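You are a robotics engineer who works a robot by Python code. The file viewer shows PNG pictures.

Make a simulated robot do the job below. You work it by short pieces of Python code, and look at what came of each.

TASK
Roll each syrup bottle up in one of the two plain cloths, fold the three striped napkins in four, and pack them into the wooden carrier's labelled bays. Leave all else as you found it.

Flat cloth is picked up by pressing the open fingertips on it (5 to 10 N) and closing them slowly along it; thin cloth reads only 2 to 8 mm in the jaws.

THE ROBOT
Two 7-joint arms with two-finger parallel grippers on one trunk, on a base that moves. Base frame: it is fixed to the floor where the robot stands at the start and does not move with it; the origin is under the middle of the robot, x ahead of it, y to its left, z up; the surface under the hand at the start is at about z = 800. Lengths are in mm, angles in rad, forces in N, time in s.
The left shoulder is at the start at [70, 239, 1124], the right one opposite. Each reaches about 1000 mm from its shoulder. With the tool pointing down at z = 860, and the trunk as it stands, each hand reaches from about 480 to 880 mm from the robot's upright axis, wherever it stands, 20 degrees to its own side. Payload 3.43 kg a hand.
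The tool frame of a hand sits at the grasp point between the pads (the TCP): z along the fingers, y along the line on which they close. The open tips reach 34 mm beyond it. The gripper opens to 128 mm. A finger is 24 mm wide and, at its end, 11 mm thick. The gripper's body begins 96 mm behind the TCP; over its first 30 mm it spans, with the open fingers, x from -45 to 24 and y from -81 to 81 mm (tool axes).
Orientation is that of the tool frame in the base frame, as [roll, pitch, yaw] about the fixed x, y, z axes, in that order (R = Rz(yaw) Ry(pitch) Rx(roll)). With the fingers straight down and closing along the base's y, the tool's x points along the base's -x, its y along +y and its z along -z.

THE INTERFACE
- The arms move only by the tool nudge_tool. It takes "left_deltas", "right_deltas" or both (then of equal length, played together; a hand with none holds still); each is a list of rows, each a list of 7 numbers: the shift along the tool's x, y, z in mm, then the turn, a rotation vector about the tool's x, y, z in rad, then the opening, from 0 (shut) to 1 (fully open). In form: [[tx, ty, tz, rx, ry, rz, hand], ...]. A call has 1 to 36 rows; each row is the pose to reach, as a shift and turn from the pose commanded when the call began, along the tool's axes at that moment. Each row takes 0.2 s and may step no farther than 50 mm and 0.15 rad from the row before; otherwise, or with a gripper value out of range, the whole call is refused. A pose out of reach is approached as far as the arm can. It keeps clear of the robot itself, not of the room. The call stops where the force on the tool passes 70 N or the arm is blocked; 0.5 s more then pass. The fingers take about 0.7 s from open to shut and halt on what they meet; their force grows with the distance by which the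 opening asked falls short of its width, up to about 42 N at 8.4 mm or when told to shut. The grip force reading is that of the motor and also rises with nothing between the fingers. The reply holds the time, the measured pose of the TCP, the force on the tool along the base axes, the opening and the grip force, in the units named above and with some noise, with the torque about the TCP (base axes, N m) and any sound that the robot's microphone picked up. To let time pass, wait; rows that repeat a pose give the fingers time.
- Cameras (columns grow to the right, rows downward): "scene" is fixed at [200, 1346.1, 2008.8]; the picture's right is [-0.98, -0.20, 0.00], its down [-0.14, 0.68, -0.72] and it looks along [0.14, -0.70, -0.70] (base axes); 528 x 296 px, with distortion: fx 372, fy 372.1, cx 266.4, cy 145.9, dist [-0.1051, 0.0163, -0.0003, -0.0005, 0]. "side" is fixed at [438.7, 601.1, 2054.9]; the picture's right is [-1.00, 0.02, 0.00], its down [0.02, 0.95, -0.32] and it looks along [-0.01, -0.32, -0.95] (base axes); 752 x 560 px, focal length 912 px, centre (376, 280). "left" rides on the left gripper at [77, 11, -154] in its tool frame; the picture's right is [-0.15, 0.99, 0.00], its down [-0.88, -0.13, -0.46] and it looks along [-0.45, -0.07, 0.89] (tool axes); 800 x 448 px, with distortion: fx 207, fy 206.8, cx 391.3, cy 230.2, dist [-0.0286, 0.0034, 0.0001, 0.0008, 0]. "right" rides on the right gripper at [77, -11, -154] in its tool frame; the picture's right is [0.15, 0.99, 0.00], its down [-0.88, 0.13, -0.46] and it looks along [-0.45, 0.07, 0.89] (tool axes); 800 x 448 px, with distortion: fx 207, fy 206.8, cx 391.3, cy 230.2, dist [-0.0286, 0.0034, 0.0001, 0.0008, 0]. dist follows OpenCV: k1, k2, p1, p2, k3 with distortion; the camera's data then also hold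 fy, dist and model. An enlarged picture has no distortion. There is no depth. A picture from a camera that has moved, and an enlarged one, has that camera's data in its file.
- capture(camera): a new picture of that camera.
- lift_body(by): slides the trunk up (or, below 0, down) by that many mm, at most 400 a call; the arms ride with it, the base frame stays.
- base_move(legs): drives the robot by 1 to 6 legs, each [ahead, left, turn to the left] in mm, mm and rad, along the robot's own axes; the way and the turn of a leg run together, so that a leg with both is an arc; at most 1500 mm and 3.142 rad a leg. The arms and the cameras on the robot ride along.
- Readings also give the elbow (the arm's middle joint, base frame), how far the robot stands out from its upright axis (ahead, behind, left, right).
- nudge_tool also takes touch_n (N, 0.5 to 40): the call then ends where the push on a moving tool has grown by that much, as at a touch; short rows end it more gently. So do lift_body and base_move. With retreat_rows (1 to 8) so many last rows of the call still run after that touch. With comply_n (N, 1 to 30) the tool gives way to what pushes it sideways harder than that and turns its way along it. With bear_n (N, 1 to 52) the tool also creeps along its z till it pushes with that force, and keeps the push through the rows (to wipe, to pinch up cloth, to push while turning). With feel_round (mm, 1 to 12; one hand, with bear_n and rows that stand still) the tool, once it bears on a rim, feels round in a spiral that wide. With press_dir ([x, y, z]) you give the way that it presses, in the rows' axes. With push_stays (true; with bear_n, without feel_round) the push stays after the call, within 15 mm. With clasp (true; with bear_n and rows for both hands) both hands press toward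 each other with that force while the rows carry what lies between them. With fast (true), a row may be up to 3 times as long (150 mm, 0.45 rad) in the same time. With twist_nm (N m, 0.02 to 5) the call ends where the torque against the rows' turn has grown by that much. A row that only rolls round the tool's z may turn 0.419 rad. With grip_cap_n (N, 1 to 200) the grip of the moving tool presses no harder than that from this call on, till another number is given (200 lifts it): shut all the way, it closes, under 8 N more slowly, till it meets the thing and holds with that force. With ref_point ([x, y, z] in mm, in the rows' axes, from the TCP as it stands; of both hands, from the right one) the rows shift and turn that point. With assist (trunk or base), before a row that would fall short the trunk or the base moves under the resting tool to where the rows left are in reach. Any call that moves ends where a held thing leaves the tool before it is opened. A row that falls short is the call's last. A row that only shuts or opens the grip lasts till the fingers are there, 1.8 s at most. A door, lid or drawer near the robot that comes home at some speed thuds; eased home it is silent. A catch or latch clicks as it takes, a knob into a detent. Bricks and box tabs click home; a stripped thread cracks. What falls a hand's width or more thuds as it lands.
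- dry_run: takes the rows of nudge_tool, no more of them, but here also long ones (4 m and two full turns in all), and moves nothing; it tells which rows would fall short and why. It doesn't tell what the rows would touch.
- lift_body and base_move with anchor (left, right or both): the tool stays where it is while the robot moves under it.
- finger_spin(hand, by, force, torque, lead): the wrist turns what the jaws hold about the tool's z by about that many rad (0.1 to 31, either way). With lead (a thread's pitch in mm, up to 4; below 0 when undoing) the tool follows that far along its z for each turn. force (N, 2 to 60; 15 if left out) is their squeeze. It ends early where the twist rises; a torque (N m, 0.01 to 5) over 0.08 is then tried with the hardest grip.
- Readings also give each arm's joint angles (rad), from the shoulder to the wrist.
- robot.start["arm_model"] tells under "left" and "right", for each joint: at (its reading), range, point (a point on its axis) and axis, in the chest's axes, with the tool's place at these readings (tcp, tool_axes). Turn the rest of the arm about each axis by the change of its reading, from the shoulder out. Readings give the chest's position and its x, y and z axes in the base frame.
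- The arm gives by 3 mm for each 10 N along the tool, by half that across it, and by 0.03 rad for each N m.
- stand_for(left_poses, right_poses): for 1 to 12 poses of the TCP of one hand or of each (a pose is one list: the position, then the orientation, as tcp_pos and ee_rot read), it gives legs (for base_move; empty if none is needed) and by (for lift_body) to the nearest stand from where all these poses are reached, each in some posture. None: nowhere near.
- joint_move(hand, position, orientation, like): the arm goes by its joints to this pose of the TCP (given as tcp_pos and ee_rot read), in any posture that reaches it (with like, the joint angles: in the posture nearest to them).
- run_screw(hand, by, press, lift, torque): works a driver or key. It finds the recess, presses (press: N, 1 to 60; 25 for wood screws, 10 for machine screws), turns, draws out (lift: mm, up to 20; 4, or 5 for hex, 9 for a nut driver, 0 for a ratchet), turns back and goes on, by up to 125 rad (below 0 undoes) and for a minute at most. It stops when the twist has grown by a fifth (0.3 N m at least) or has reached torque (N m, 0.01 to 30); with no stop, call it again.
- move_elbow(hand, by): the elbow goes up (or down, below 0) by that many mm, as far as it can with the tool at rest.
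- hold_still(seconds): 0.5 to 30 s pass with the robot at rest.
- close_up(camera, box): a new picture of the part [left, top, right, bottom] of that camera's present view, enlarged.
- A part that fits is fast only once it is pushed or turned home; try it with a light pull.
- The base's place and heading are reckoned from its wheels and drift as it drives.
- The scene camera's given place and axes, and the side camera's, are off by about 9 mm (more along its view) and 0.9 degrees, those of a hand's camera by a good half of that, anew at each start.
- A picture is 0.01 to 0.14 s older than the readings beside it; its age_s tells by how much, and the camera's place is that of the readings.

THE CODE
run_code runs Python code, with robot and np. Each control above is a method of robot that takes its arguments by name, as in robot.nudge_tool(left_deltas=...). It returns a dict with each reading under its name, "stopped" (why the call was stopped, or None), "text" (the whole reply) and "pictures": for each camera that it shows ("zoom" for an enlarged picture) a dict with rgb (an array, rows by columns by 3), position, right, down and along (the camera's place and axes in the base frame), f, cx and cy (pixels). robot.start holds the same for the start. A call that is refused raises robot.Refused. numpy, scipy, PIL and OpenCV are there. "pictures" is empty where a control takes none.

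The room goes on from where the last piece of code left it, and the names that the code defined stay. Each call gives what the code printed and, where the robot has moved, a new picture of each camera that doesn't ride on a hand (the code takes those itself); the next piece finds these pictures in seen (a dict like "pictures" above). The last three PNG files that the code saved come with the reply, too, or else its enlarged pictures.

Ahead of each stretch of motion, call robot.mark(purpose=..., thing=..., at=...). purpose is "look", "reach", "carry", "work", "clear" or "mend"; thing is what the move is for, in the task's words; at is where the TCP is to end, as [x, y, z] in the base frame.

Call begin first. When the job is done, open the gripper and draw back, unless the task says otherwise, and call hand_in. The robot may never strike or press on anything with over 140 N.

Request:
begin()

```text
The code runs in /workdir/runs/start0.
time: 0.0
left_tcp_pos: [423.1, 429.0, 1101.5]
left_ee_rot: [-3.138, -0.002, -3.14]
left_wrist_force: [0.0, 0.0, 0.0]
left_wrist_torque: [0.0, 0.0, 0.0]
left_finger_gap: 128.0
left_gripper_force: 0.2
left_joint angles: [-0.101, 2.159, 0.3, 2.073, 2.168, -1.435, 0.585]
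left_elbow: [126.0, 591.0, 1365.0]
right_tcp_pos: [602.6, 40.4, 1010.8]
right_ee_rot: [3.142, -0.002, -3.142]
right_wrist_force: [0.0, 0.0, 0.0]
right_wrist_torque: [0.0, 0.0, 0.0]
right_finger_gap: 128.0
right_gripper_force: 0.1
right_joint angles: [1.735, 0.162, -1.477, 1.48, -1.419, 1.705, -1.806]
right_elbow: [492.0, -277.0, 1197.0]
trunk travel left (down, up): [-604.0, 336.0]
robot x, y, heading: [0.8, 0.0, 0.001]
stands out: [650.0, 300.0, 680.0, 340.0]
chest position: [2.0, 1.0, 1124.9]
chest axes: [[1.0, 0.0, -0.0017], [0.0, 1.0, -0.0009], [0.0017, 0.0009, 1.0]]
at 0 s; pictures: scene, side
```

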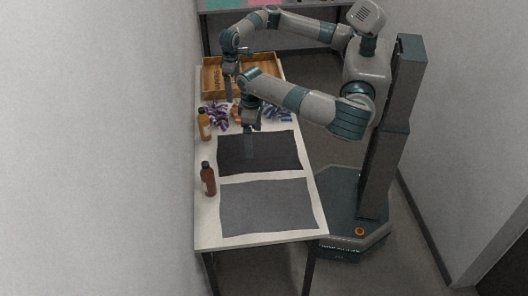

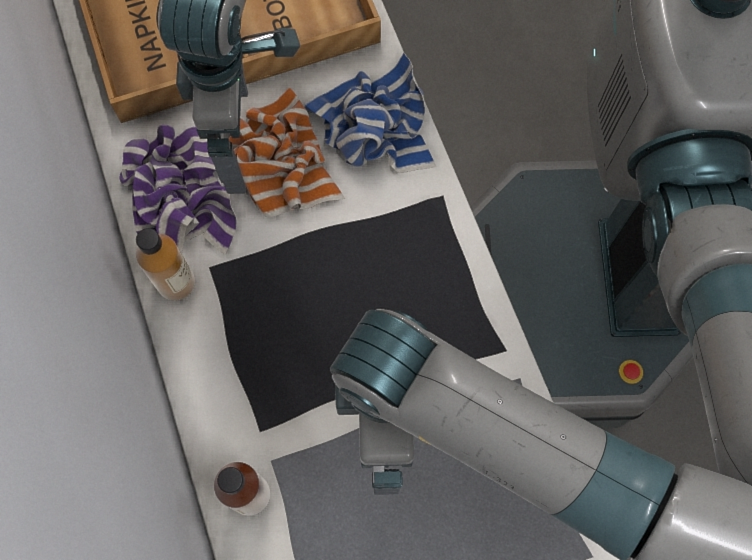

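```python
import numpy as np, cv2, json
from PIL import Image
print(robot.start.keys())
print(json.dumps(robot.start['arm_model'],default=str)[:3000])
def save(pic,name,scale=1):
    im=Image.fromarray(pic['rgb'].astype(np.uint8))
    if scale!=1: im=im.resize((int(im.width*scale),int(im.height*scale)),Image.LANCZOS)
    im.save(name)
L=robot.capture(camera='left')['pictures']['left']
R=robot.capture(camera='right')['pictures']['right']
print({k:v for k,v in L.items() if k!='rgb'})
print({k:v for k,v in R.items() if k!='rgb'})
save(L,'L0.png',1.5);save(R,'R0.png',1.5)
z=robot.close_up(camera='scene',box=[170,30,350,260])['pictures']['zoom']
print({k:v for k,v in z.items() if k!='rgb'}, z['rgb'].shape)
save(z,'z0.png')
```

```text
dict_keys(['stopped', 'text', 'time', 'left_tcp_pos', 'left_ee_rot', 'left_wrist_force', 'left_wrist_torque', 'left_finger_gap', 'left_gripper_force', 'left_joint angles', 'left_elbow', 'right_tcp_pos', 'right_ee_rot', 'right_wrist_force', 'right_wrist_torque', 'right_finger_gap', 'right_gripper_force', 'right_joint angles', 'right_elbow', 'trunk travel left (down, up)', 'robot x, y, heading', 'stands out', 'chest position', 'chest axes', 'pictures', 'arm_model'])
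{"left": {"at": [-0.10071, 2.1581, 0.30072, 2.07345, 2.16683, -1.43449, 0.58434], "range": [[-1.15192, 2.96706], [-0.40143, 2.56563], [-2.56563, 2.56563], [0.03491, 2.51327], [-2.86234, 2.86234], [-2.00713, 2.00713], [-3.00197, 3.00197]], "point": [[68.0, 162.3, -0.7], [68.0, 238.5, -0.6], [75.1, 345.4, 70.4], [123.3, 589.5, 240.9], [229.4, 552.1, 244.6], [418.9, 427.4, 213.9], [419.0, 427.3, 158.9]], "axis": [[0.0, -1.0, -0.0009], [0.9951, 0.0001, -0.0989], [-0.0548, -0.832, -0.5521], [0.2161, 0.53, -0.82], [-0.8278, 0.5447, 0.1339], [-0.5497, -0.8354, -0.0001], [-0.0017, 0.001, 1.0]], "slides": [false, false, false, false, false, false, false], "tcp": [419.3, 427.2, -22.1], "tool_axes": [[-1.0, -0.0024, -0.0017], [-0.0024, 1.0, -0.001], [0.0017, -0.001, -1.0]]}, "right": {"at": [1.73538, 0.16249, -1.47637, 1.47969, -1.41878, 1.70484, -1.80589], "range": [[-1.15192, 2.96706], [-0.40143, 2.56563], [-2.56563, 2.56563], [0.03491, 2.51327], [-2.86234, 2.86234], [-2.00713, 2.00713], [-3.00197, 3.00197]], "point": [[68.0, -164.2, -0.9], [68.0, -240.4, -1.0], [193.1, -261.2, 20.0], [489.6, -277.7, 72.9], [545.7, -182.1, 92.3], [598.6, 38.4, 123.2], [598.7, 38.5, 68.2]], "axis": [[0.0, -1.0, -0.0009], [0.1656, 0.0008, -0.9862], [0.9732, -0.162, 0.1632], [-0.1799, -0.0939, 0.9792], [0.2311, 0.9635, 0.1349], [-0.9724, 0.2335, -0.0016], [0.0018, 0.0009, -1.0]], "slides": [false, false, false, false, false, false, false], "tcp": [599.1, 38.6, -112.8], "tool_axes": [[-1.0, 0.0006, -0.0018], [0.0006, 1.0, 0.0009], [0.0018, 0.0009, -1.0]]}}
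{'position': array([ 346. ,  440.7, 1256.5]), 'right': array([ 0.143 ,  0.9898, -0.0022]), 'down': array([ 0.8816, -0.1263,  0.4548]), 'along': array([ 0.4499, -0.0669, -0.8906]), 'f': 207.0, 'cx': 391.3, 'cy': 230.2, 'fy': 206.8, 'dist': array([-0.0286,  0.0034,  0.0001,  0.0008,  0.    ]), 'model': 'radial', 'age_s': 0.055}
{'position': array([ 525.7,   29.4, 1165.7]), 'right': array([-1.468e-01,  9.892e-01, -3.000e-04]), 'down': array([0.8811, 0.1309, 0.4545]), 'along': array([ 0.4496,  0.0665, -0.8907]), 'f': 207.0, 'cx': 391.3, 'cy': 230.2, 'fy': 206.8, 'dist': array([-0.0286,  0.0034,  0.0001,  0.0008,  0.    ]), 'model': 'radial', 'age_s': 0.045}
{'position': array([ 200. , 1346.1, 2008.8]), 'right': array([-0.9796, -0.2008,  0.    ]), 'down': array([-0.1402,  0.6838, -0.7161]), 'along': array([ 0.1438, -0.7015, -0.698 ]), 'f': 470.9, 'cx': 272.2, 'cy': 149.1, 'age_s': 0.054} (296, 528, 3)
at 0 s; pictures: L0.png, R0.png, z0.png
```

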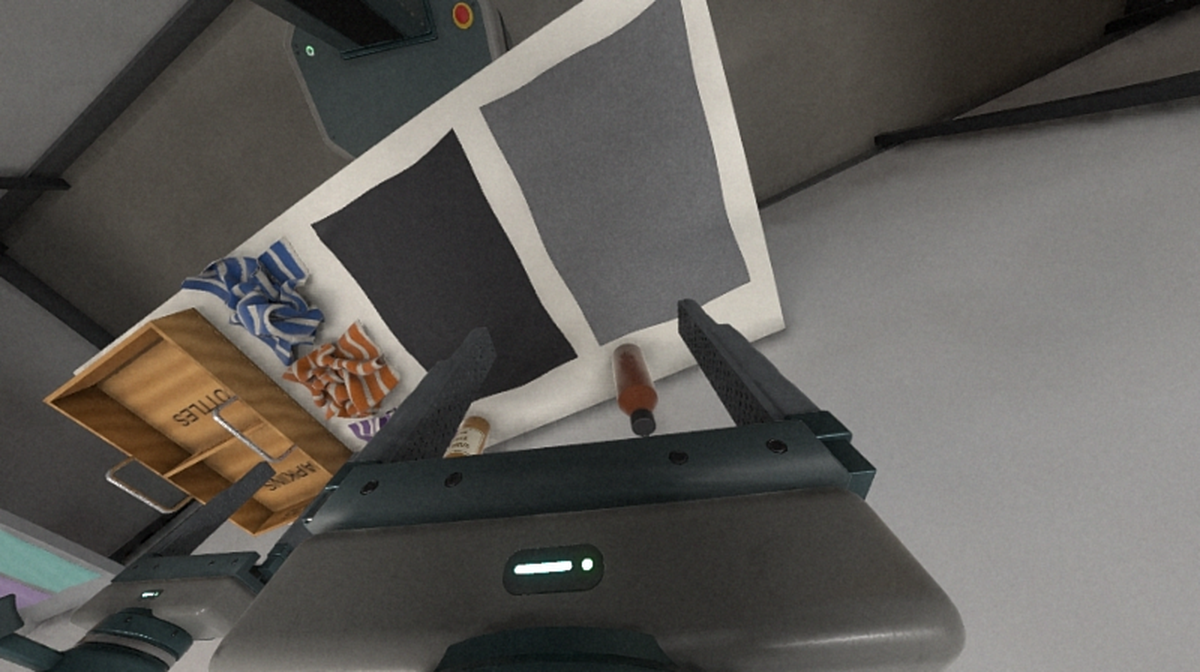

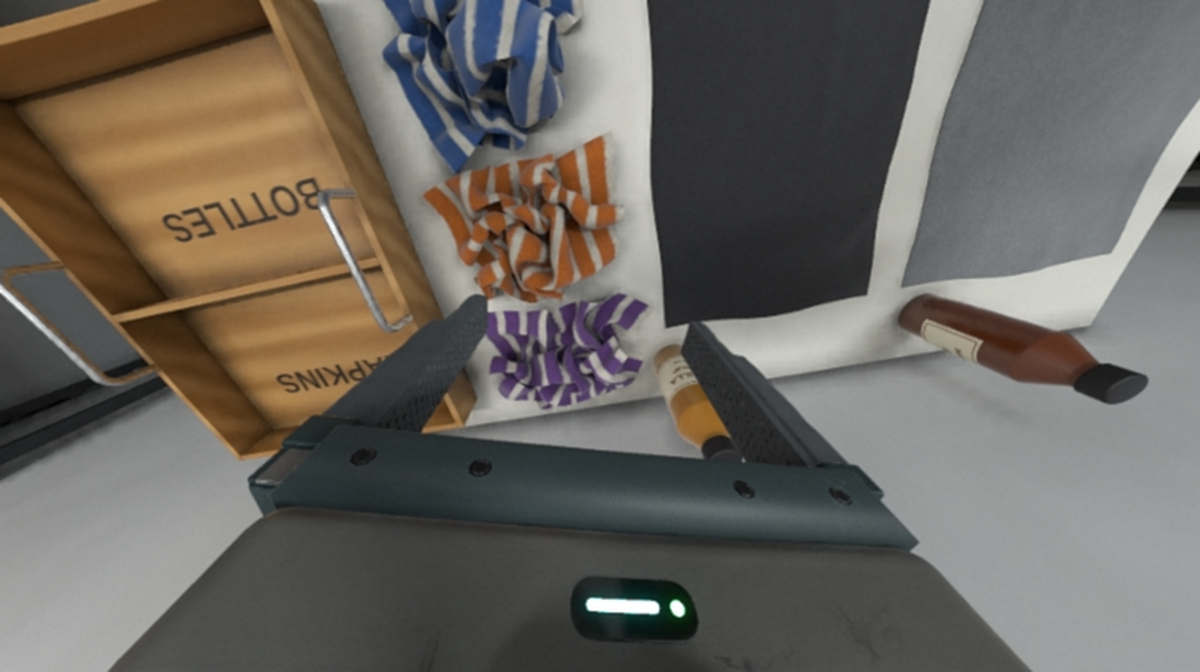

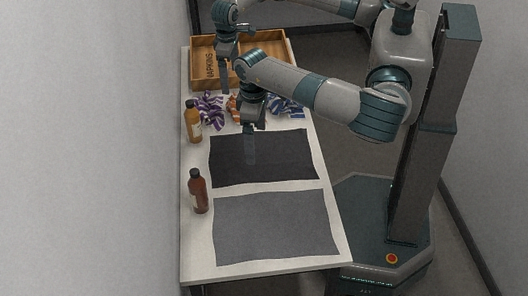

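```python
from scipy.spatial.transform import Rotation as Rot
def proj(pic,P):
    P=np.asarray(P,float); d=P-pic['position']
    x=d@pic['right']; y=d@pic['down']; z=d@pic['along']
    z=np.where(z<1e-3,1e-3,z)
    x=x/z;y=y/z
    if 'dist' in pic and pic['dist'] is not None:
        k1,k2,p1,p2,k3=pic['dist']; r2=x*x+y*y
        rad=1+k1*r2+k2*r2**2+k3*r2**3
        x,y=x*rad+2*p1*x*y+p2*(r2+2*x*x), y*rad+p1*(r2+2*y*y)+2*p2*x*y
    return np.stack([pic['f']*x+pic['cx'],pic.get('fy',pic['f'])*y+pic['cy']],-1)
def ray(pic,uv):
    uv=np.asarray(uv,float).reshape(-1,2)
    K=np.array([[pic['f'],0,pic['cx']],[0,pic.get('fy',pic['f']),pic['cy']],[0,0,1]])
    if 'dist' in pic and pic['dist'] is not None:
        n=cv2.undistortPointsIter(uv.reshape(-1,1,2),K,np.array(pic['dist']),None,None,(3,50,1e-8)).reshape(-1,2)
    else:
        n=(uv-[pic['cx'],pic['cy']])/[K[0,0],K[1,1]]
    d=n[:,:1]*pic['right']+n[:,1:]*pic['down']+pic['along']
    return d/np.linalg.norm(d,axis=1,keepdims=True)
def onz(pic,uv,z=800):
    d=ray(pic,uv); t=(z-pic['position'][2])/d[:,2]
    return (pic['position']+d*t[:,None])
def tri(obs):
    A=np.zeros((3,3));b=np.zeros(3)
    for pic,uv in obs:
        d=ray(pic,uv)[0];M=np.eye(3)-np.outer(d,d);A+=M;b+=M@pic['position']
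    P=np.linalg.solve(A,b)
    return P,[np.round(proj(p,P)-uv,1) for p,uv in obs]
S=robot.start['pictures']['side'];C=robot.start['pictures']['scene']
print({k:v for k,v in S.items() if k!='rgb'})
np.set_printoptions(precision=1,suppress=True,linewidth=160)
Lp=lambda u,v:(L,np.array([u,v])/1.5); Rp=lambda u,v:(R,np.array([u,v])/1.5)
# black cloth corners
print(tri([Lp(314,224),(S,np.array([443,196]))]))
print(tri([Lp(453,128),(S,np.array([505,350]))]))
print(tri([Lp(578,357),(S,np.array([259,431])),Rp(866,295)]))
print(tri([(S,np.array([210,267])),Rp(666,327)]))
print(tri([Lp(600,346),(S,np.array([272,461])),Rp(902,288)]))
print(tri([Lp(749,280),Rp(1111,253),(C,np.array([222,237]))]))
print(tri([Lp(786,328),Rp(1094,324),(C,np.array([195,249]))]))
print('table corners',onz(C,[[195,249],[328,233],[195,65],[277,58]]))
```

```text
{'position': array([ 438.7,  601.1, 2054.9]), 'right': array([-0.9998,  0.0213,  0.    ]), 'down': array([ 0.0201,  0.9467, -0.3214]), 'along': array([-0.0068, -0.3213, -0.947 ]), 'f': 911.6, 'cx': 376.0, 'cy': 280.0, 'age_s': 0.075}
(array([328.1,  37.7, 783.3]), [array([-1.1, -1.5]), array([-2.1,  0.5])])
(array([244.6, 272.4, 758.4]), [array([ 0.2, -1.1]), array([-1.3, -0.6])])
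(array([593.3, 389.9, 801.4]), [array([ 0.4, -0.9]), array([ 1.4, -1.2]), array([-0.4,  2.1])])
(array([669.5, 151.9, 803.3]), [array([1. , 0.4]), array([-0.3,  0.8])])
(array([576.6, 429.9, 801.9]), [array([ 0.8, -1.3]), array([-0. , -2.1]), array([-0. ,  1.6])])
(array([500.9, 652.8, 810.8]), [array([-2.2,  1.4]), array([1.7, 4.3]), array([2.4, 1.2])])
(array([585.2, 720.1, 808.7]), [array([-1.7, -0.2]), array([1.2, 4.5]), array([1.9, 1. ])])
table corners [[ 596.4  713.1  800. ]
 [ 126.1  546.6  800. ]
 [1013.6 -469.5  800. ]
 [ 541.2 -645.6  800. ]]
at 0 s; pictures: none, as the robot has not moved
```

```python
TH=np.radians(19.5)
def setframe(th):
    global TH,EU,EV
    TH=th;EU=np.array([np.cos(TH),np.sin(TH),0]);EV=np.array([-np.sin(TH),np.cos(TH),0])
setframe(TH)
def W(u,v,z): return u*EU+v*EV+np.array([0,0,z])
def T(P):
    P=np.asarray(P,float);return np.stack([P@EU,P@EV,P[...,2]],-1)
def ortho(pic,ur=(230,880),vr=(-850,550),z=800,s=1.0,grid=50):
    # image: u up (away from robot), v to the left
    us=np.arange(ur[1],ur[0],-1/s);vs=np.arange(vr[1],vr[0],-1/s)
    V,U=np.meshgrid(vs,us)
    P=U[...,None]*EU+V[...,None]*EV+np.array([0,0,z])
    d=P-pic['position']; zz=d@pic['along']
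    rr=np.hypot(d@pic['right'],d@pic['down'])/np.maximum(zz,1e-3)
    uv=proj(pic,P).astype(np.float32)
    uv[(zz<1)|(rr>3)]=-10
    im=cv2.remap(pic['rgb'].astype(np.uint8),uv[...,0],uv[...,1],cv2.INTER_CUBIC)
    im=np.ascontiguousarray(im)
    if grid:
        ov=im.copy()
        for u in range(int(np.ceil(ur[0]/grid))*grid,int(ur[1]),grid):
            y=int((ur[1]-u)*s);cv2.line(ov,(0,y),(im.shape[1],y),(0,255,0),1)
        for v in range(int(np.ceil(vr[0]/grid))*grid,int(vr[1]),grid):
            x=int((vr[1]-v)*s);cv2.line(ov,(x,0),(x,im.shape[0]),(0,255,0),1)
        im=cv2.addWeighted(ov,0.25,im,0.75,0)
        for u in range(int(np.ceil(ur[0]/grid))*grid,int(ur[1]),grid):
            y=int((ur[1]-u)*s);cv2.putText(im,str(u),(2,y-2),0,0.4,(255,255,0),1)
        for v in range(int(np.ceil(vr[0]/grid))*grid,int(vr[1]),grid):
            x=int((vr[1]-v)*s);cv2.putText(im,str(v),(x+1,12),0,0.4,(255,255,0),1)
    return im
def sv(im,name): Image.fromarray(im).save(name)
sv(ortho(S),'oS.png');sv(ortho(L),'oL.png');sv(ortho(R),'oR.png')
```

```text
at 0 s; pictures: oS.png, oL.png, oR.png
```

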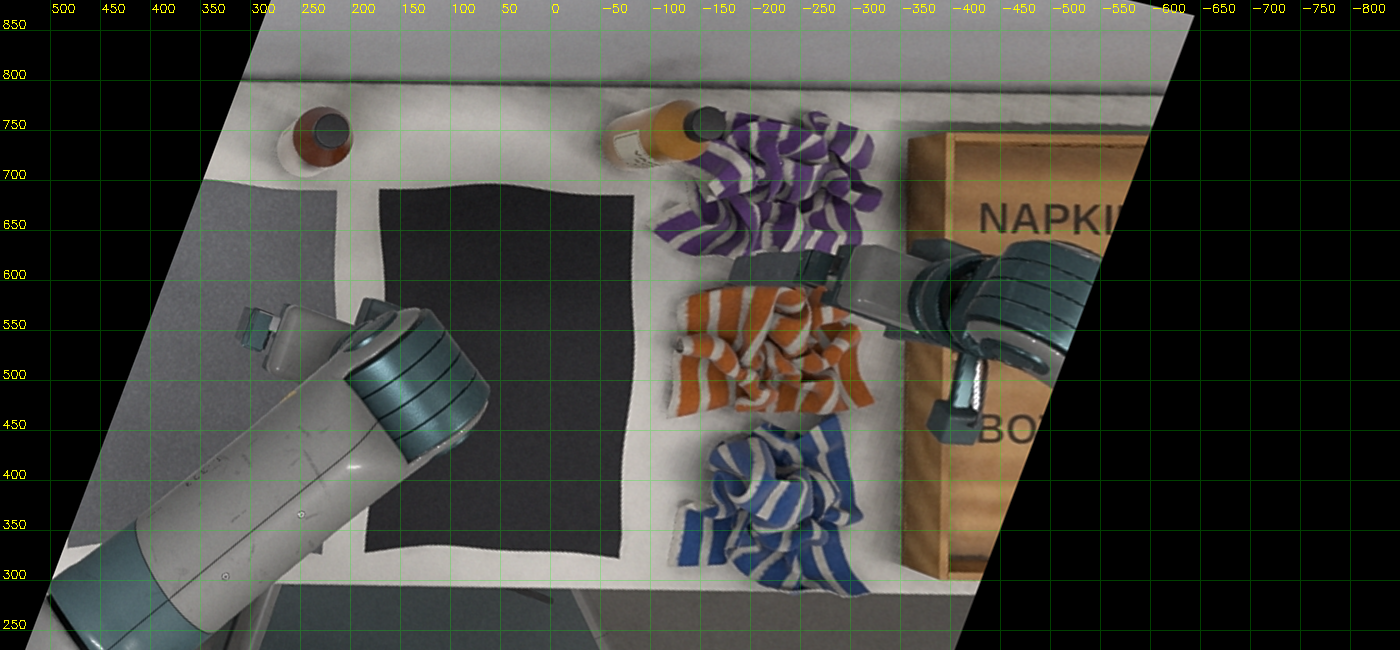

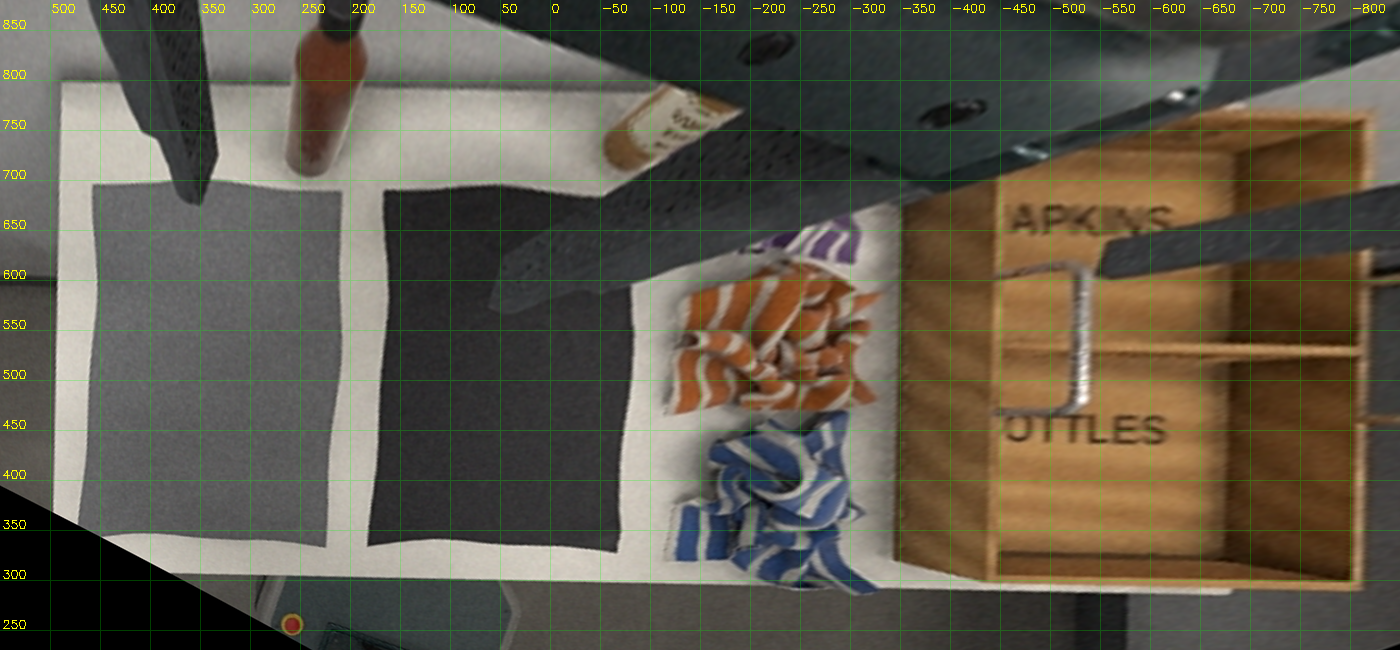

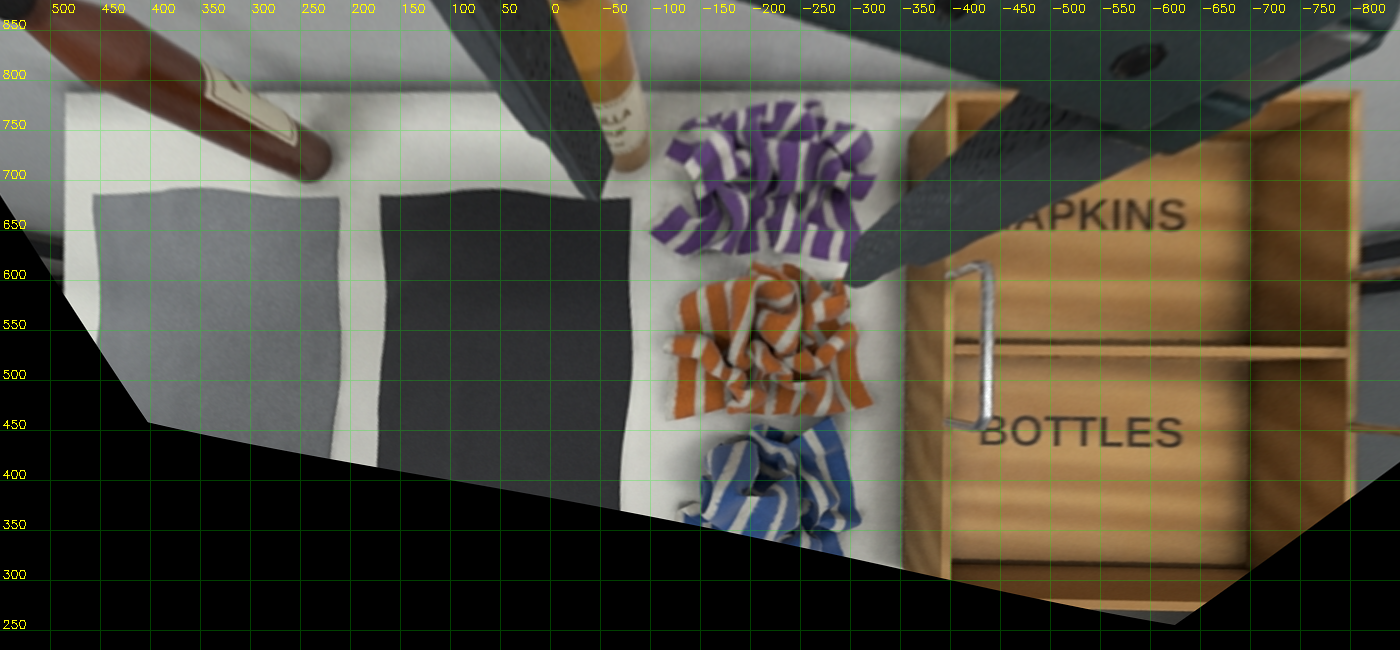

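```python
def zoom(cam,box,name=None,scale=1):
    z=robot.close_up(camera=cam,box=list(box))['pictures']['zoom']
    if name: save(z,name,scale)
    return z
z1=zoom('right',[230,80,450,290],'z1.png',1.5)
z2=zoom('side',[100,40,460,310],'z2.png',1.6)
z3=zoom('scene',[180,90,260,210],'z3.png',2.5)
```

```text
at 0 s; pictures: z1.png, z2.png, z3.png
```

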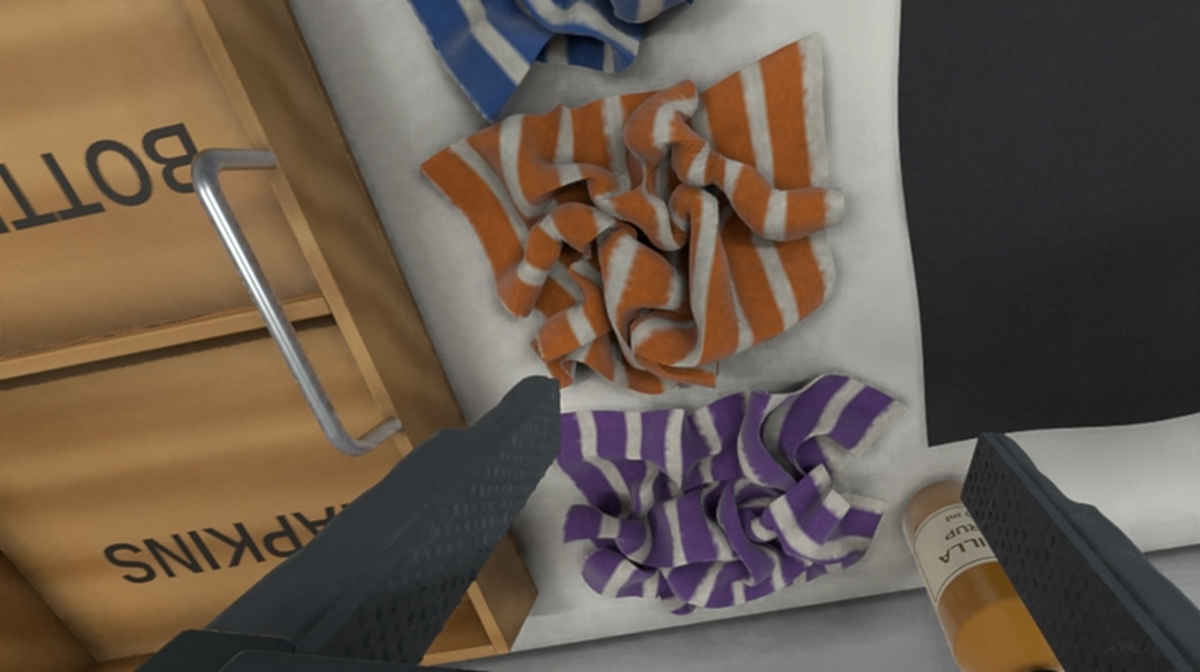

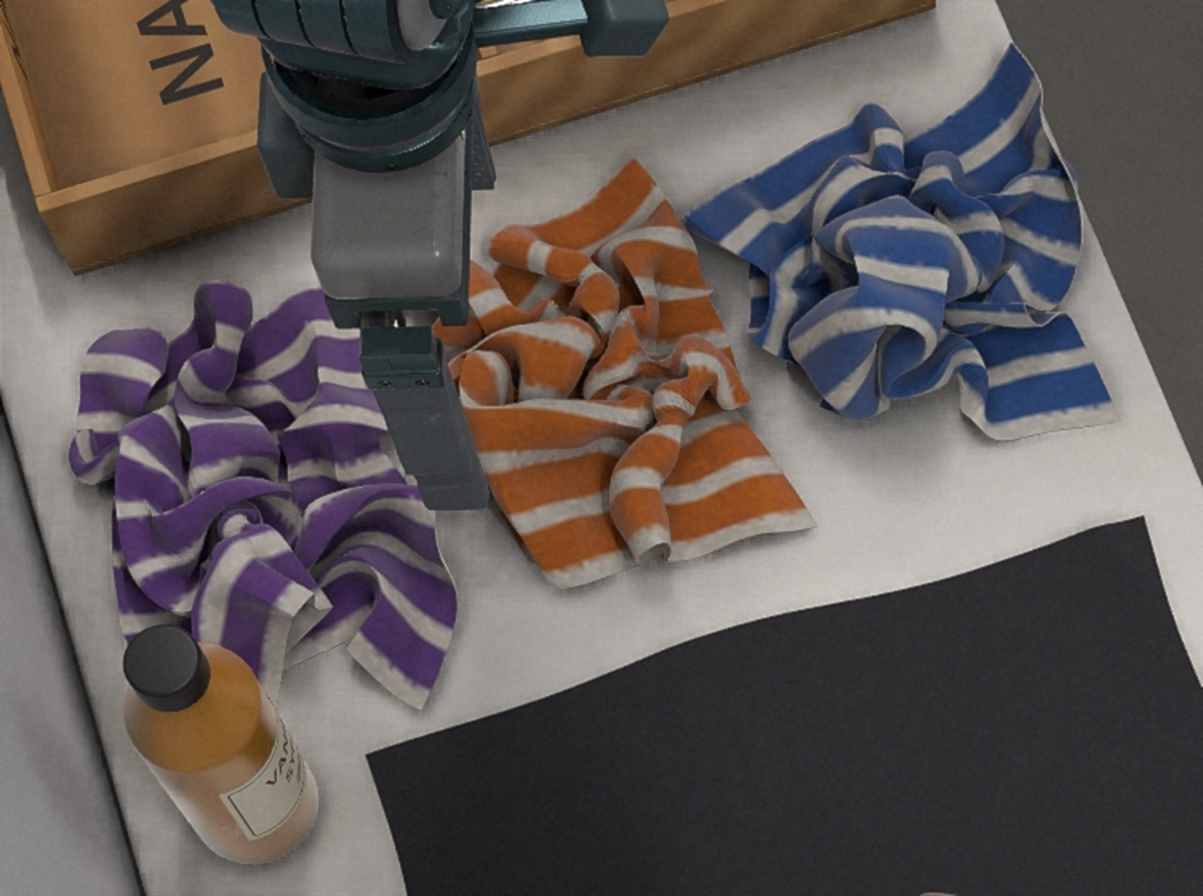

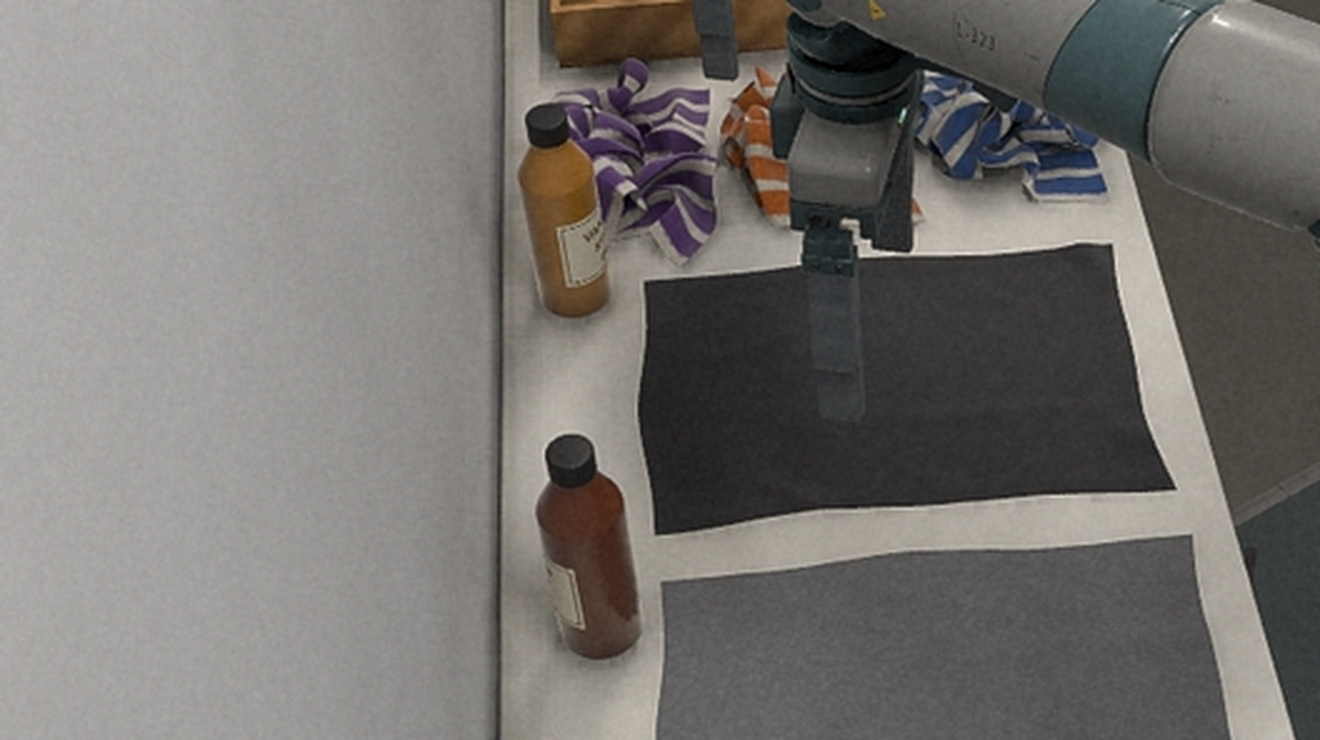

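```python
setframe(np.radians(19.2))
print('brown cap',T(tri([(z3,np.array([570,452])/2.5),(S,np.array([229,481])),Rp(1127,386),Lp(643,426)])[0]),tri([(z3,np.array([570,452])/2.5),(S,np.array([229,481])),Rp(1127,386),Lp(643,426)])[1])
print('yellow cap',T(tri([(z3,np.array([545,116])/2.5),(z2,np.array([160,661])/1.6)])[0]))
print('brown base',T(onz(z3,np.array([[601,628]])/2.5)),'yellow base',T(onz(z3,np.array([[573,293]])/2.5)),T(onz(z2,np.array([[262,812]])/1.6)))
# carrier top corners
for nm,o in dict(nearL=[Lp(195,309),(S,np.array([377,17]))],farR=[Lp(256,535),Rp(240,459)],divR=[Lp(166,474),Rp(112,319)],farL=[Rp(467,424),(S,np.array([112,100]))],hand1=[Lp(214,416),Rp(324,203)],hand2=[Lp(275,463),Rp(386,329)],h3=[Lp(107,475),Rp(0,283)],h4=[Lp(166,511),Rp(103,383)]).items():
    P,e=tri(o);print(nm,T(P),e)
print('floor wall behind',T(onz(C,[[398,178],[455,290]],0)))
print('base outline', onz(C,[[320,178],[355,165],[392,195],[391,236],[360,255],[322,247]],230))
save(C,'C.png',2.5)
save(S,'S.png',1.5)
```

```text
brown cap [725.3 244.7 981.2] [array([6.2, 9.3]), array([ 1.8, -8. ]), array([2.6, 9.8]), array([0.7, 3. ])]
yellow cap [ 736.4  -47.8 1030.3]
brown base [[734.2 216.8 800. ]] yellow base [[ 747.5 -119.1  800. ]] [[735.7 -69.4 800. ]]
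nearL [ 296.8 -438.4  732.6] [array([-2.8, -2.1]), array([-4.1,  1.4])]
farR [ 750.9 -714.5  843.8] [array([-0.3,  2. ]), array([ 1. , -2.9])]
divR [ 532.1 -805.1  795.8] [array([-0., -0.]), array([-0.1, -0. ])]
farL [ 738.2 -347.1  867.3] [array([-2.5,  1.2]), array([1.1, 3.2])]
hand1 [ 476.4 -355.5  895.4] [array([-0.9, -0.4]), array([1.1, 1.4])]
hand2 [ 590.6 -361.2  891.8] [array([-0.3, -0.4]), array([0.3, 0.9])]
h3 [ 469.2 -791.5  851.5] [array([-0.6, -0.1]), array([1.1, 0.4])]
h4 [ 596.2 -792.1  853.5] [array([0.6, 0.9]), array([-0.9, -1.8])]
floor wall behind [[-537.3 -383.2    0. ]
 [-554.4  475.9    0. ]]
base outline [[ 176.7 -225.2  230. ]
 [ -38.  -382.6  230. ]
 [-271.9 -174.6  230. ]
 [-258.   123.3  230. ]
 [ -90.1  274.6  230. ]
 [ 115.1  264.4  230. ]]
at 0 s; pictures: C.png, S.png
```

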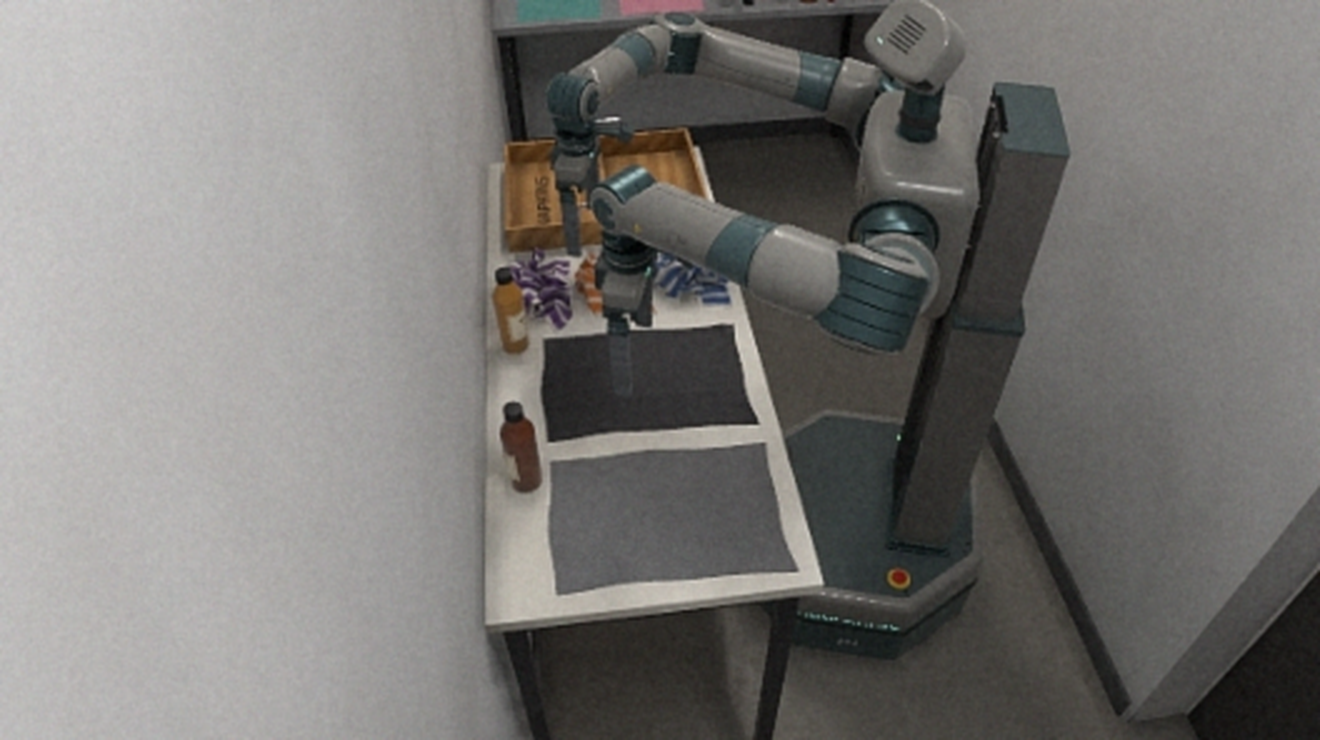

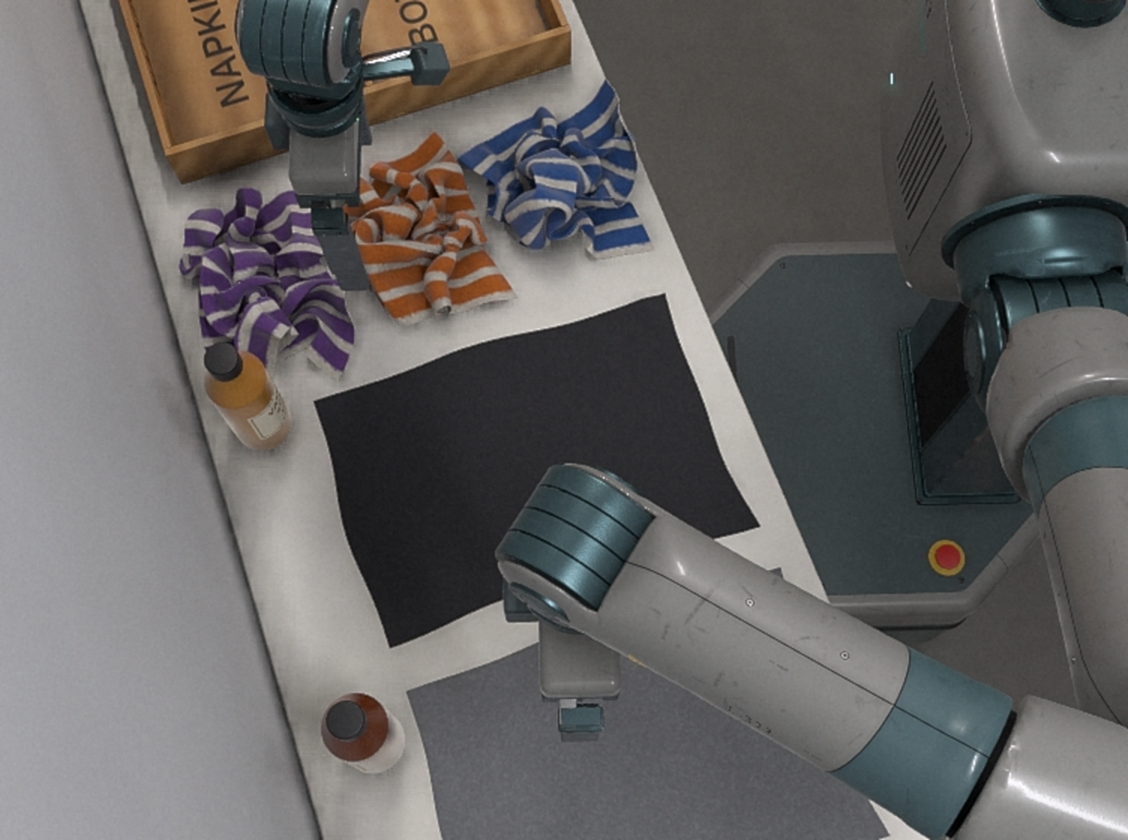

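```python
from scipy.optimize import least_squares
def px(uv,s): return (np.array(uv,float)+0.5)/s-0.5
def adj(pic,c):
    # c: 3 shift in camera axes, 3 rotation in camera axes
    A=np.stack([pic['right'],pic['down'],pic['along']],1)
    U_,_,Vt=np.linalg.svd(A);A=U_@Vt
    q=dict(pic);q['position']=pic['position']+A@c[:3];B=A@Rot.from_rotvec(c[3:]).as_matrix()
    q['right'],q['down'],q['along']=B.T
    return q
OBS=[]
def add(cam,pic,s,d):
    for k,v in d.items(): OBS.append((cam,pic,k,px(v,s)))
add('scene',C,2.5,dict(BnR=(734,325),BnL=(759,423),BfL=(550,441),BfR=(544,338),GnR=(765,443),GnL=(798,570),GfL=(556,593),GfR=(552,462),TfL=(487,625),bnL=(730,304)))
add('scene',z3,2.5,dict(BnR=(1112,244),BnL=(1176,488),BfL=(656,534),BfR=(645,281),GnR=(1192,536),GfR=(662,582),bnL=(1110,199),_bcap=(570,452),_ycap=(545,116),pnL=(683,266)))
add('side',S,1.5,dict(BnR=(665,294),BnL=(760,526),BfL=(388,647),BfR=(314,401),GfR=(407,690),GnR=(780,568),onL=(516,296),bnL=(653,248),onR=(436,132),_bcap=(344,720),_ycap=(221,359),pnL=(341,376)))
add('left',L,1.5,dict(BnR=(314,224),BnL=(453,128),BfL=(578,357),GnR=(480,107),GfR=(600,346),GfL=(749,280),TfL=(786,328),onL=(358,319),_bcap=(643,426),bnL=(283,238)))
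add('right',R,1.5,dict(BfR=(666,327),BfL=(866,295),GfR=(902,288),GfL=(1111,253),TfL=(1094,324),onL=(612,131),onR=(423,194),_bcap=(1127,386),pnL=(650,305)))
CAMS=['scene','side','left','right']
def bundle(OBS,z0=800,zs=5):
    names=sorted({o[2] for o in OBS})
    P0=[]
    for n in names:
        ob=[(o[1],o[3]) for o in OBS if o[2]==n]
        P0.append(tri(ob)[0] if n[0]=='_' else np.mean([onz(p,uv)[0] for p,uv in ob],0))
    x0=np.r_[np.zeros(24),z0,np.ravel(P0)]
    def f(x):
        r=[]
        for i,c in enumerate(CAMS):
            k=1 if i<2 else .55
            r+=list(x[6*i:6*i+3]/(6*k))+list(x[6*i+3:6*i+6]/(0.01*k))
        r.append((x[24]-z0)/zs)
        P=x[25:].reshape(-1,3)
        for n,p in zip(names,P):
            if n[0]!='_': r.append((p[2]-x[24]-1)/1.5)
        for cam,pic,n,uv in OBS:
            i=CAMS.index(cam);r+=list((proj(adj(pic,x[6*i:6*i+6]),P[names.index(n)])-uv)/(0.7*max(1,pic['f']/1000)))
        return np.array(r)
    s=least_squares(f,x0,loss='soft_l1')
    return {c:s.x[6*i:6*i+6] for i,c in enumerate(CAMS)},s.x[24],dict(zip(names,s.x[25:].reshape(-1,3))),s
CAL,zt,PT,s=bundle(OBS)
for c in CAL: print(c,CAL[c][:3],np.degrees(CAL[c][3:]))
print(zt,np.sqrt(np.mean(s.fun**2)))
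for n in PT: print(n,T(PT[n]))
Sa,La,Ra,Ca=adj(S,CAL['side']),adj(L,CAL['left']),adj(R,CAL['right']),adj(C,CAL['scene'])
print('table',T(onz(Ca,[px((822,582),2.5),px((487,625),2.5),px((490,163),2.5),px((697,147),2.5)],zt)))
print('side edges',T(onz(Sa,px([(572,0),(830,595),(80,0),(320,835)],1.5),zt)))
print('floor wall behind',T(onz(Ca,px([[995,420],[1128,705]],2.5),0)))
```

```text
scene [3.7 1.1 3.6] [-1.1  0.1  0.9]
side [3.6 0.2 2.8] [-0.1 -0.2  0.1]
left [ 4.4 -0.3 -9. ] [ 0.1 -0.  -0.1]
right [-3.7  3.1  1.7] [0.1 0.2 0.7]
798.2786261167433 0.6639252282512147
BfL [691.5 174.1 799.2]
BfR [685.  -78.4 800. ]
BnL [328.4 188.8 799.4]
BnR [323.6 -63.6 799. ]
GfL [694.6 468.7 799.4]
GfR [688.8 217.3 799.5]
GnL [333.9 483.1 799.3]
GnR [326.7 232.3 799. ]
TfL [799.7 504.1 798.4]
_bcap [729.2 250.8 974. ]
_ycap [736.9 -71.1 976.3]
bnL [ 315.8 -115.8  799.9]
onL [ 463.2 -113.   800. ]
onR [ 478.3 -319.   799.2]
pnL [653.1 -94.5 798. ]
table [[ 303.2  508.6  798.3]
 [ 799.6  505.4  798.3]
 [ 779.5 -703.3  798.3]
 [ 287.5 -690.2  798.3]]
side edges [[ 288.5 -421.   798.3]
 [ 293.1  271.8  798.3]
 [ 786.7 -608.4  798.3]
 [ 799.4  310.1  798.3]]
floor wall behind [[-545.7 -389.9    0. ]
 [-524.   485.9    0. ]]
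at 0 s; pictures: none, as the robot has not moved
```

```python
setframe(np.radians(18.5))
for n in PT: print(n,T(PT[n]))
AM=robot.start['arm_model']
def fk(hand,q,full=False):
    m=AM[hand];Rm=np.eye(3);t=np.zeros(3);pts=[];axs=[]
    for i in range(7):
        a=np.array(m['axis'][i]);a/=np.linalg.norm(a);p=np.array(m['point'][i])
        pts.append(Rm@p+t);axs.append(Rm@a)
        Ri=Rot.from_rotvec(a*(q[i]-m['at'][i])).as_matrix()
        t=t+Rm@(p-Ri@p);Rm=Rm@Ri
    P=Rm@np.array(m['tcp'])+t;A=Rm@np.array(m['tool_axes']).T
    return (P,A,np.array(pts),np.array(axs)) if full else (P,A)
def Rz(a): return Rot.from_rotvec([0,0,a]).as_matrix()
D=np.diag([-1.,1,-1])
def ori(yaw=0,lu=0,lv=0):
    # yaw about vertical (deg, table frame), then body leans toward +u by lu and toward +v by lv (deg)
    return Rot.from_rotvec(np.radians(lu)*EV-np.radians(lv)*EU).as_matrix()@Rz(TH+np.radians(yaw))@D
def ik(hand,P,A,q0,chest,head,it=80):
    Rc=Rz(head);P=Rc.T@(P-chest);A=Rc.T@A;q=np.array(q0,float);rg=np.array(AM[hand]['range'])
    mid=rg.mean(1);hw=(rg[:,1]-rg[:,0])/2
    for k in range(it):
        p,a,pts,axs=fk(hand,q,True)
        e=np.r_[(P-p)/300,Rot.from_matrix(A@a.T).as_rotvec()]
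        J=np.vstack([np.cross(axs,p-pts).T/300,axs.T])
        Jp=J.T@np.linalg.inv(J@J.T+1e-3*np.eye(6))
        n=np.linalg.norm(e)
        if n>0.3:e*=0.3/n
        g=-((q-mid)/hw)**7*0.1
        q=np.clip(q+Jp@e+((np.eye(7)-Jp@J)@g if k<it-15 else 0),rg[:,0]+.03,rg[:,1]-.03)
    p,a,pts,_=fk(hand,q,True)
    return q,np.linalg.norm(P-p),np.linalg.norm(Rot.from_matrix(A@a.T).as_rotvec()),(Rc@pts[3]+chest)
np.set_printoptions(precision=2,suppress=True,linewidth=170)
for zc in (1125,1250):
  ch=W(-80,200,zc);print('chest',zc)
  for hand,lst in dict(left=[((732,241,875),ori(0,-65)),((480,350,830),ori(90,0,-25)),((480,350,830),ori(-90,0,25)),((345,460,834),ori(90)),((345,460,834),ori(-90)),((720,350,890),ori(0)),((345,165,834),ori(90)),((520,165,834),ori(90))],
                     right=[((736,-80,875),ori(0,-65)),((480,50,830),ori(90,0,-25)),((345,245,834),ori(-90)),((345,245,834),ori(90)),((520,245,834),ori(90)),((345,-50,834),ori(90)),((720,50,890),ori(0))]).items():
    for p,A in lst:
        q,e1,e2,el=ik(hand,W(*p),A,AM[hand]['at'],ch,TH);print(hand,p,q,round(e1,1),round(e2,2),T(el).round())
```

```text
BfL [689.3 182.5 799.2]
BfR [685.9 -70.  800. ]
BnL [326.  192.8 799.4]
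BnR [324.3 -59.7 799. ]
GfL [688.9 477.2 799.4]
GfR [686.1 225.7 799.5]
GnL [328.  487.2 799.3]
GnR [323.8 236.3 799. ]
TfL [793.4 513.9 798.4]
_bcap [726.1 259.7 974. ]
_ycap [737.7 -62.1 976.3]
bnL [ 317.2 -111.9  799.9]
onL [ 464.6 -107.4  800. ]
onR [ 482.2 -313.2  799.2]
pnL [654.2 -86.6 798. ]
chest 1125
left (732, 241, 875) [-1.12  2.54  0.86  1.84  0.33 -1.25  2.25] 309.8 0.46 [ 327.  662. 1265.]
left (480, 350, 830) [-1.12  2.54  0.96  1.89  1.65 -1.4   2.97] 146.9 0.29 [ 327.  660. 1268.]
left (480, 350, 830) [-1.12  2.54  0.67  1.92  2.17 -0.51 -0.82] 5.7 0.01 [ 327.  666. 1260.]
left (345, 460, 834) [-1.01  2.38  0.63  2.36  1.5  -0.92  2.97] 0.0 0.03 [ 276.  720. 1275.]
left (345, 460, 834) [-0.98  2.41  0.58  2.36  1.5  -0.87 -0.13] 0.0 0.0 [ 278.  710. 1288.]
left (720, 350, 890) [-1.12  2.54  0.94  1.07  2.12 -1.21  0.62] 239.7 0.4 [ 327.  661. 1267.]
left (345, 165, 834) [-0.82  2.54  0.36  2.31  2.81  0.08  2.47] 203.3 1.05 [ 270.  673. 1348.]
left (520, 165, 834) [-1.12  2.54  1.03  1.75  1.8  -1.01  2.97] 240.8 0.45 [ 327.  659. 1270.]
right (736, -80, 875) [ 1.22  0.8  -1.45  1.71 -2.83  0.94 -1.78] 18.5 0.1 [ 292. -324. 1017.]
right (480, 50, 830) [ 1.26  0.82 -1.36  1.92 -1.57  1.24 -2.97] 0.1 0.7 [ 292. -330. 1033.]
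right (345, 245, 834) [ 1.61  0.16 -1.78  2.05 -1.62  1.38  0.31] 0.0 0.0 [ 416.  -79. 1137.]
right (345, 245, 834) [ 1.64  0.16 -1.8   2.05 -1.61  1.35 -2.83] 0.0 0.0 [ 416.  -77. 1145.]
right (520, 245, 834) [ 1.56  0.15 -1.71  1.51 -1.57  1.43 -2.97] 0.1 0.39 [ 416.  -74. 1117.]
right (345, -50, 834) [ 1.98  0.84 -2.29  2.36 -1.66  1.1  -2.97] 0.1 0.29 [ 276. -342. 1226.]
right (720, 50, 890) [ 1.6   0.2  -1.66  0.74 -1.49  1.54 -2.6 ] 0.0 0.0 [ 414.  -94. 1134.]
chest 1250
left (732, 241, 875) [-1.12  2.54  0.73  1.86  0.15 -1.38  2.48] 424.7 0.64 [ 327.  665. 1386.]
left (480, 350, 830) [-1.12  2.54  0.82  1.88  1.48 -1.23  2.97] 233.6 0.32 [ 327.  663. 1389.]
left (480, 350, 830) [-1.12  2.54  0.55  1.84  2.17 -0.28 -0.9 ] 135.3 0.22 [ 326.  668. 1382.]
left (345, 460, 834) [-1.12  2.44  0.61  2.27  1.16 -0.87  2.97] 106.2 0.3 [ 305.  701. 1373.]
left (345, 460, 834) [-1.12  2.54  0.41  2.25  1.11 -0.64  0.17] 52.6 0.11 [ 325.  672. 1379.]
left (720, 350, 890) [-1.12  2.54  0.8   1.13  2.14 -0.97  0.63] 298.4 0.47 [ 327.  663. 1388.]
left (345, 165, 834) [-1.12  2.54  1.12  2.25  1.31 -1.27  2.97] 324.5 0.5 [ 326.  658. 1397.]
left (520, 165, 834) [-1.12  2.54  0.2   1.92  2.72  0.06  2.51] 331.4 1.11 [ 322.  677. 1376.]
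right (736, -80, 875) [ 0.91  0.7  -1.26  1.56 -2.83  0.82 -1.79] 57.7 0.33 [ 268. -294. 1045.]
right (480, 50, 830) [ 1.33  0.77 -1.8   1.8  -1.58  0.85 -2.97] 0.2 0.78 [ 308. -315. 1164.]
right (345, 245, 834) [ 1.34  0.17 -1.83  1.94 -1.9   1.38  0.27] 0.0 0.0 [ 403.  -80. 1143.]
right (345, 245, 834) [ 1.51  0.1  -2.02  1.94 -1.81  1.17 -2.81] 0.0 0.0 [ 415.  -56. 1208.]
right (520, 245, 834) [ 1.49  0.09 -1.97  1.4  -1.58  1.16 -2.97] 0.1 0.41 [ 415.  -47. 1204.]
right (345, -50, 834) [ 1.84  0.64 -2.54  2.24 -1.99  0.79 -2.97] 22.9 0.08 [ 337. -281. 1318.]
right (720, 50, 890) [ 1.42  0.16 -1.63  0.63 -1.59  1.4  -2.66] 0.0 0.0 [ 411.  -75. 1183.]
at 0 s; pictures: none, as the robot has not moved
```

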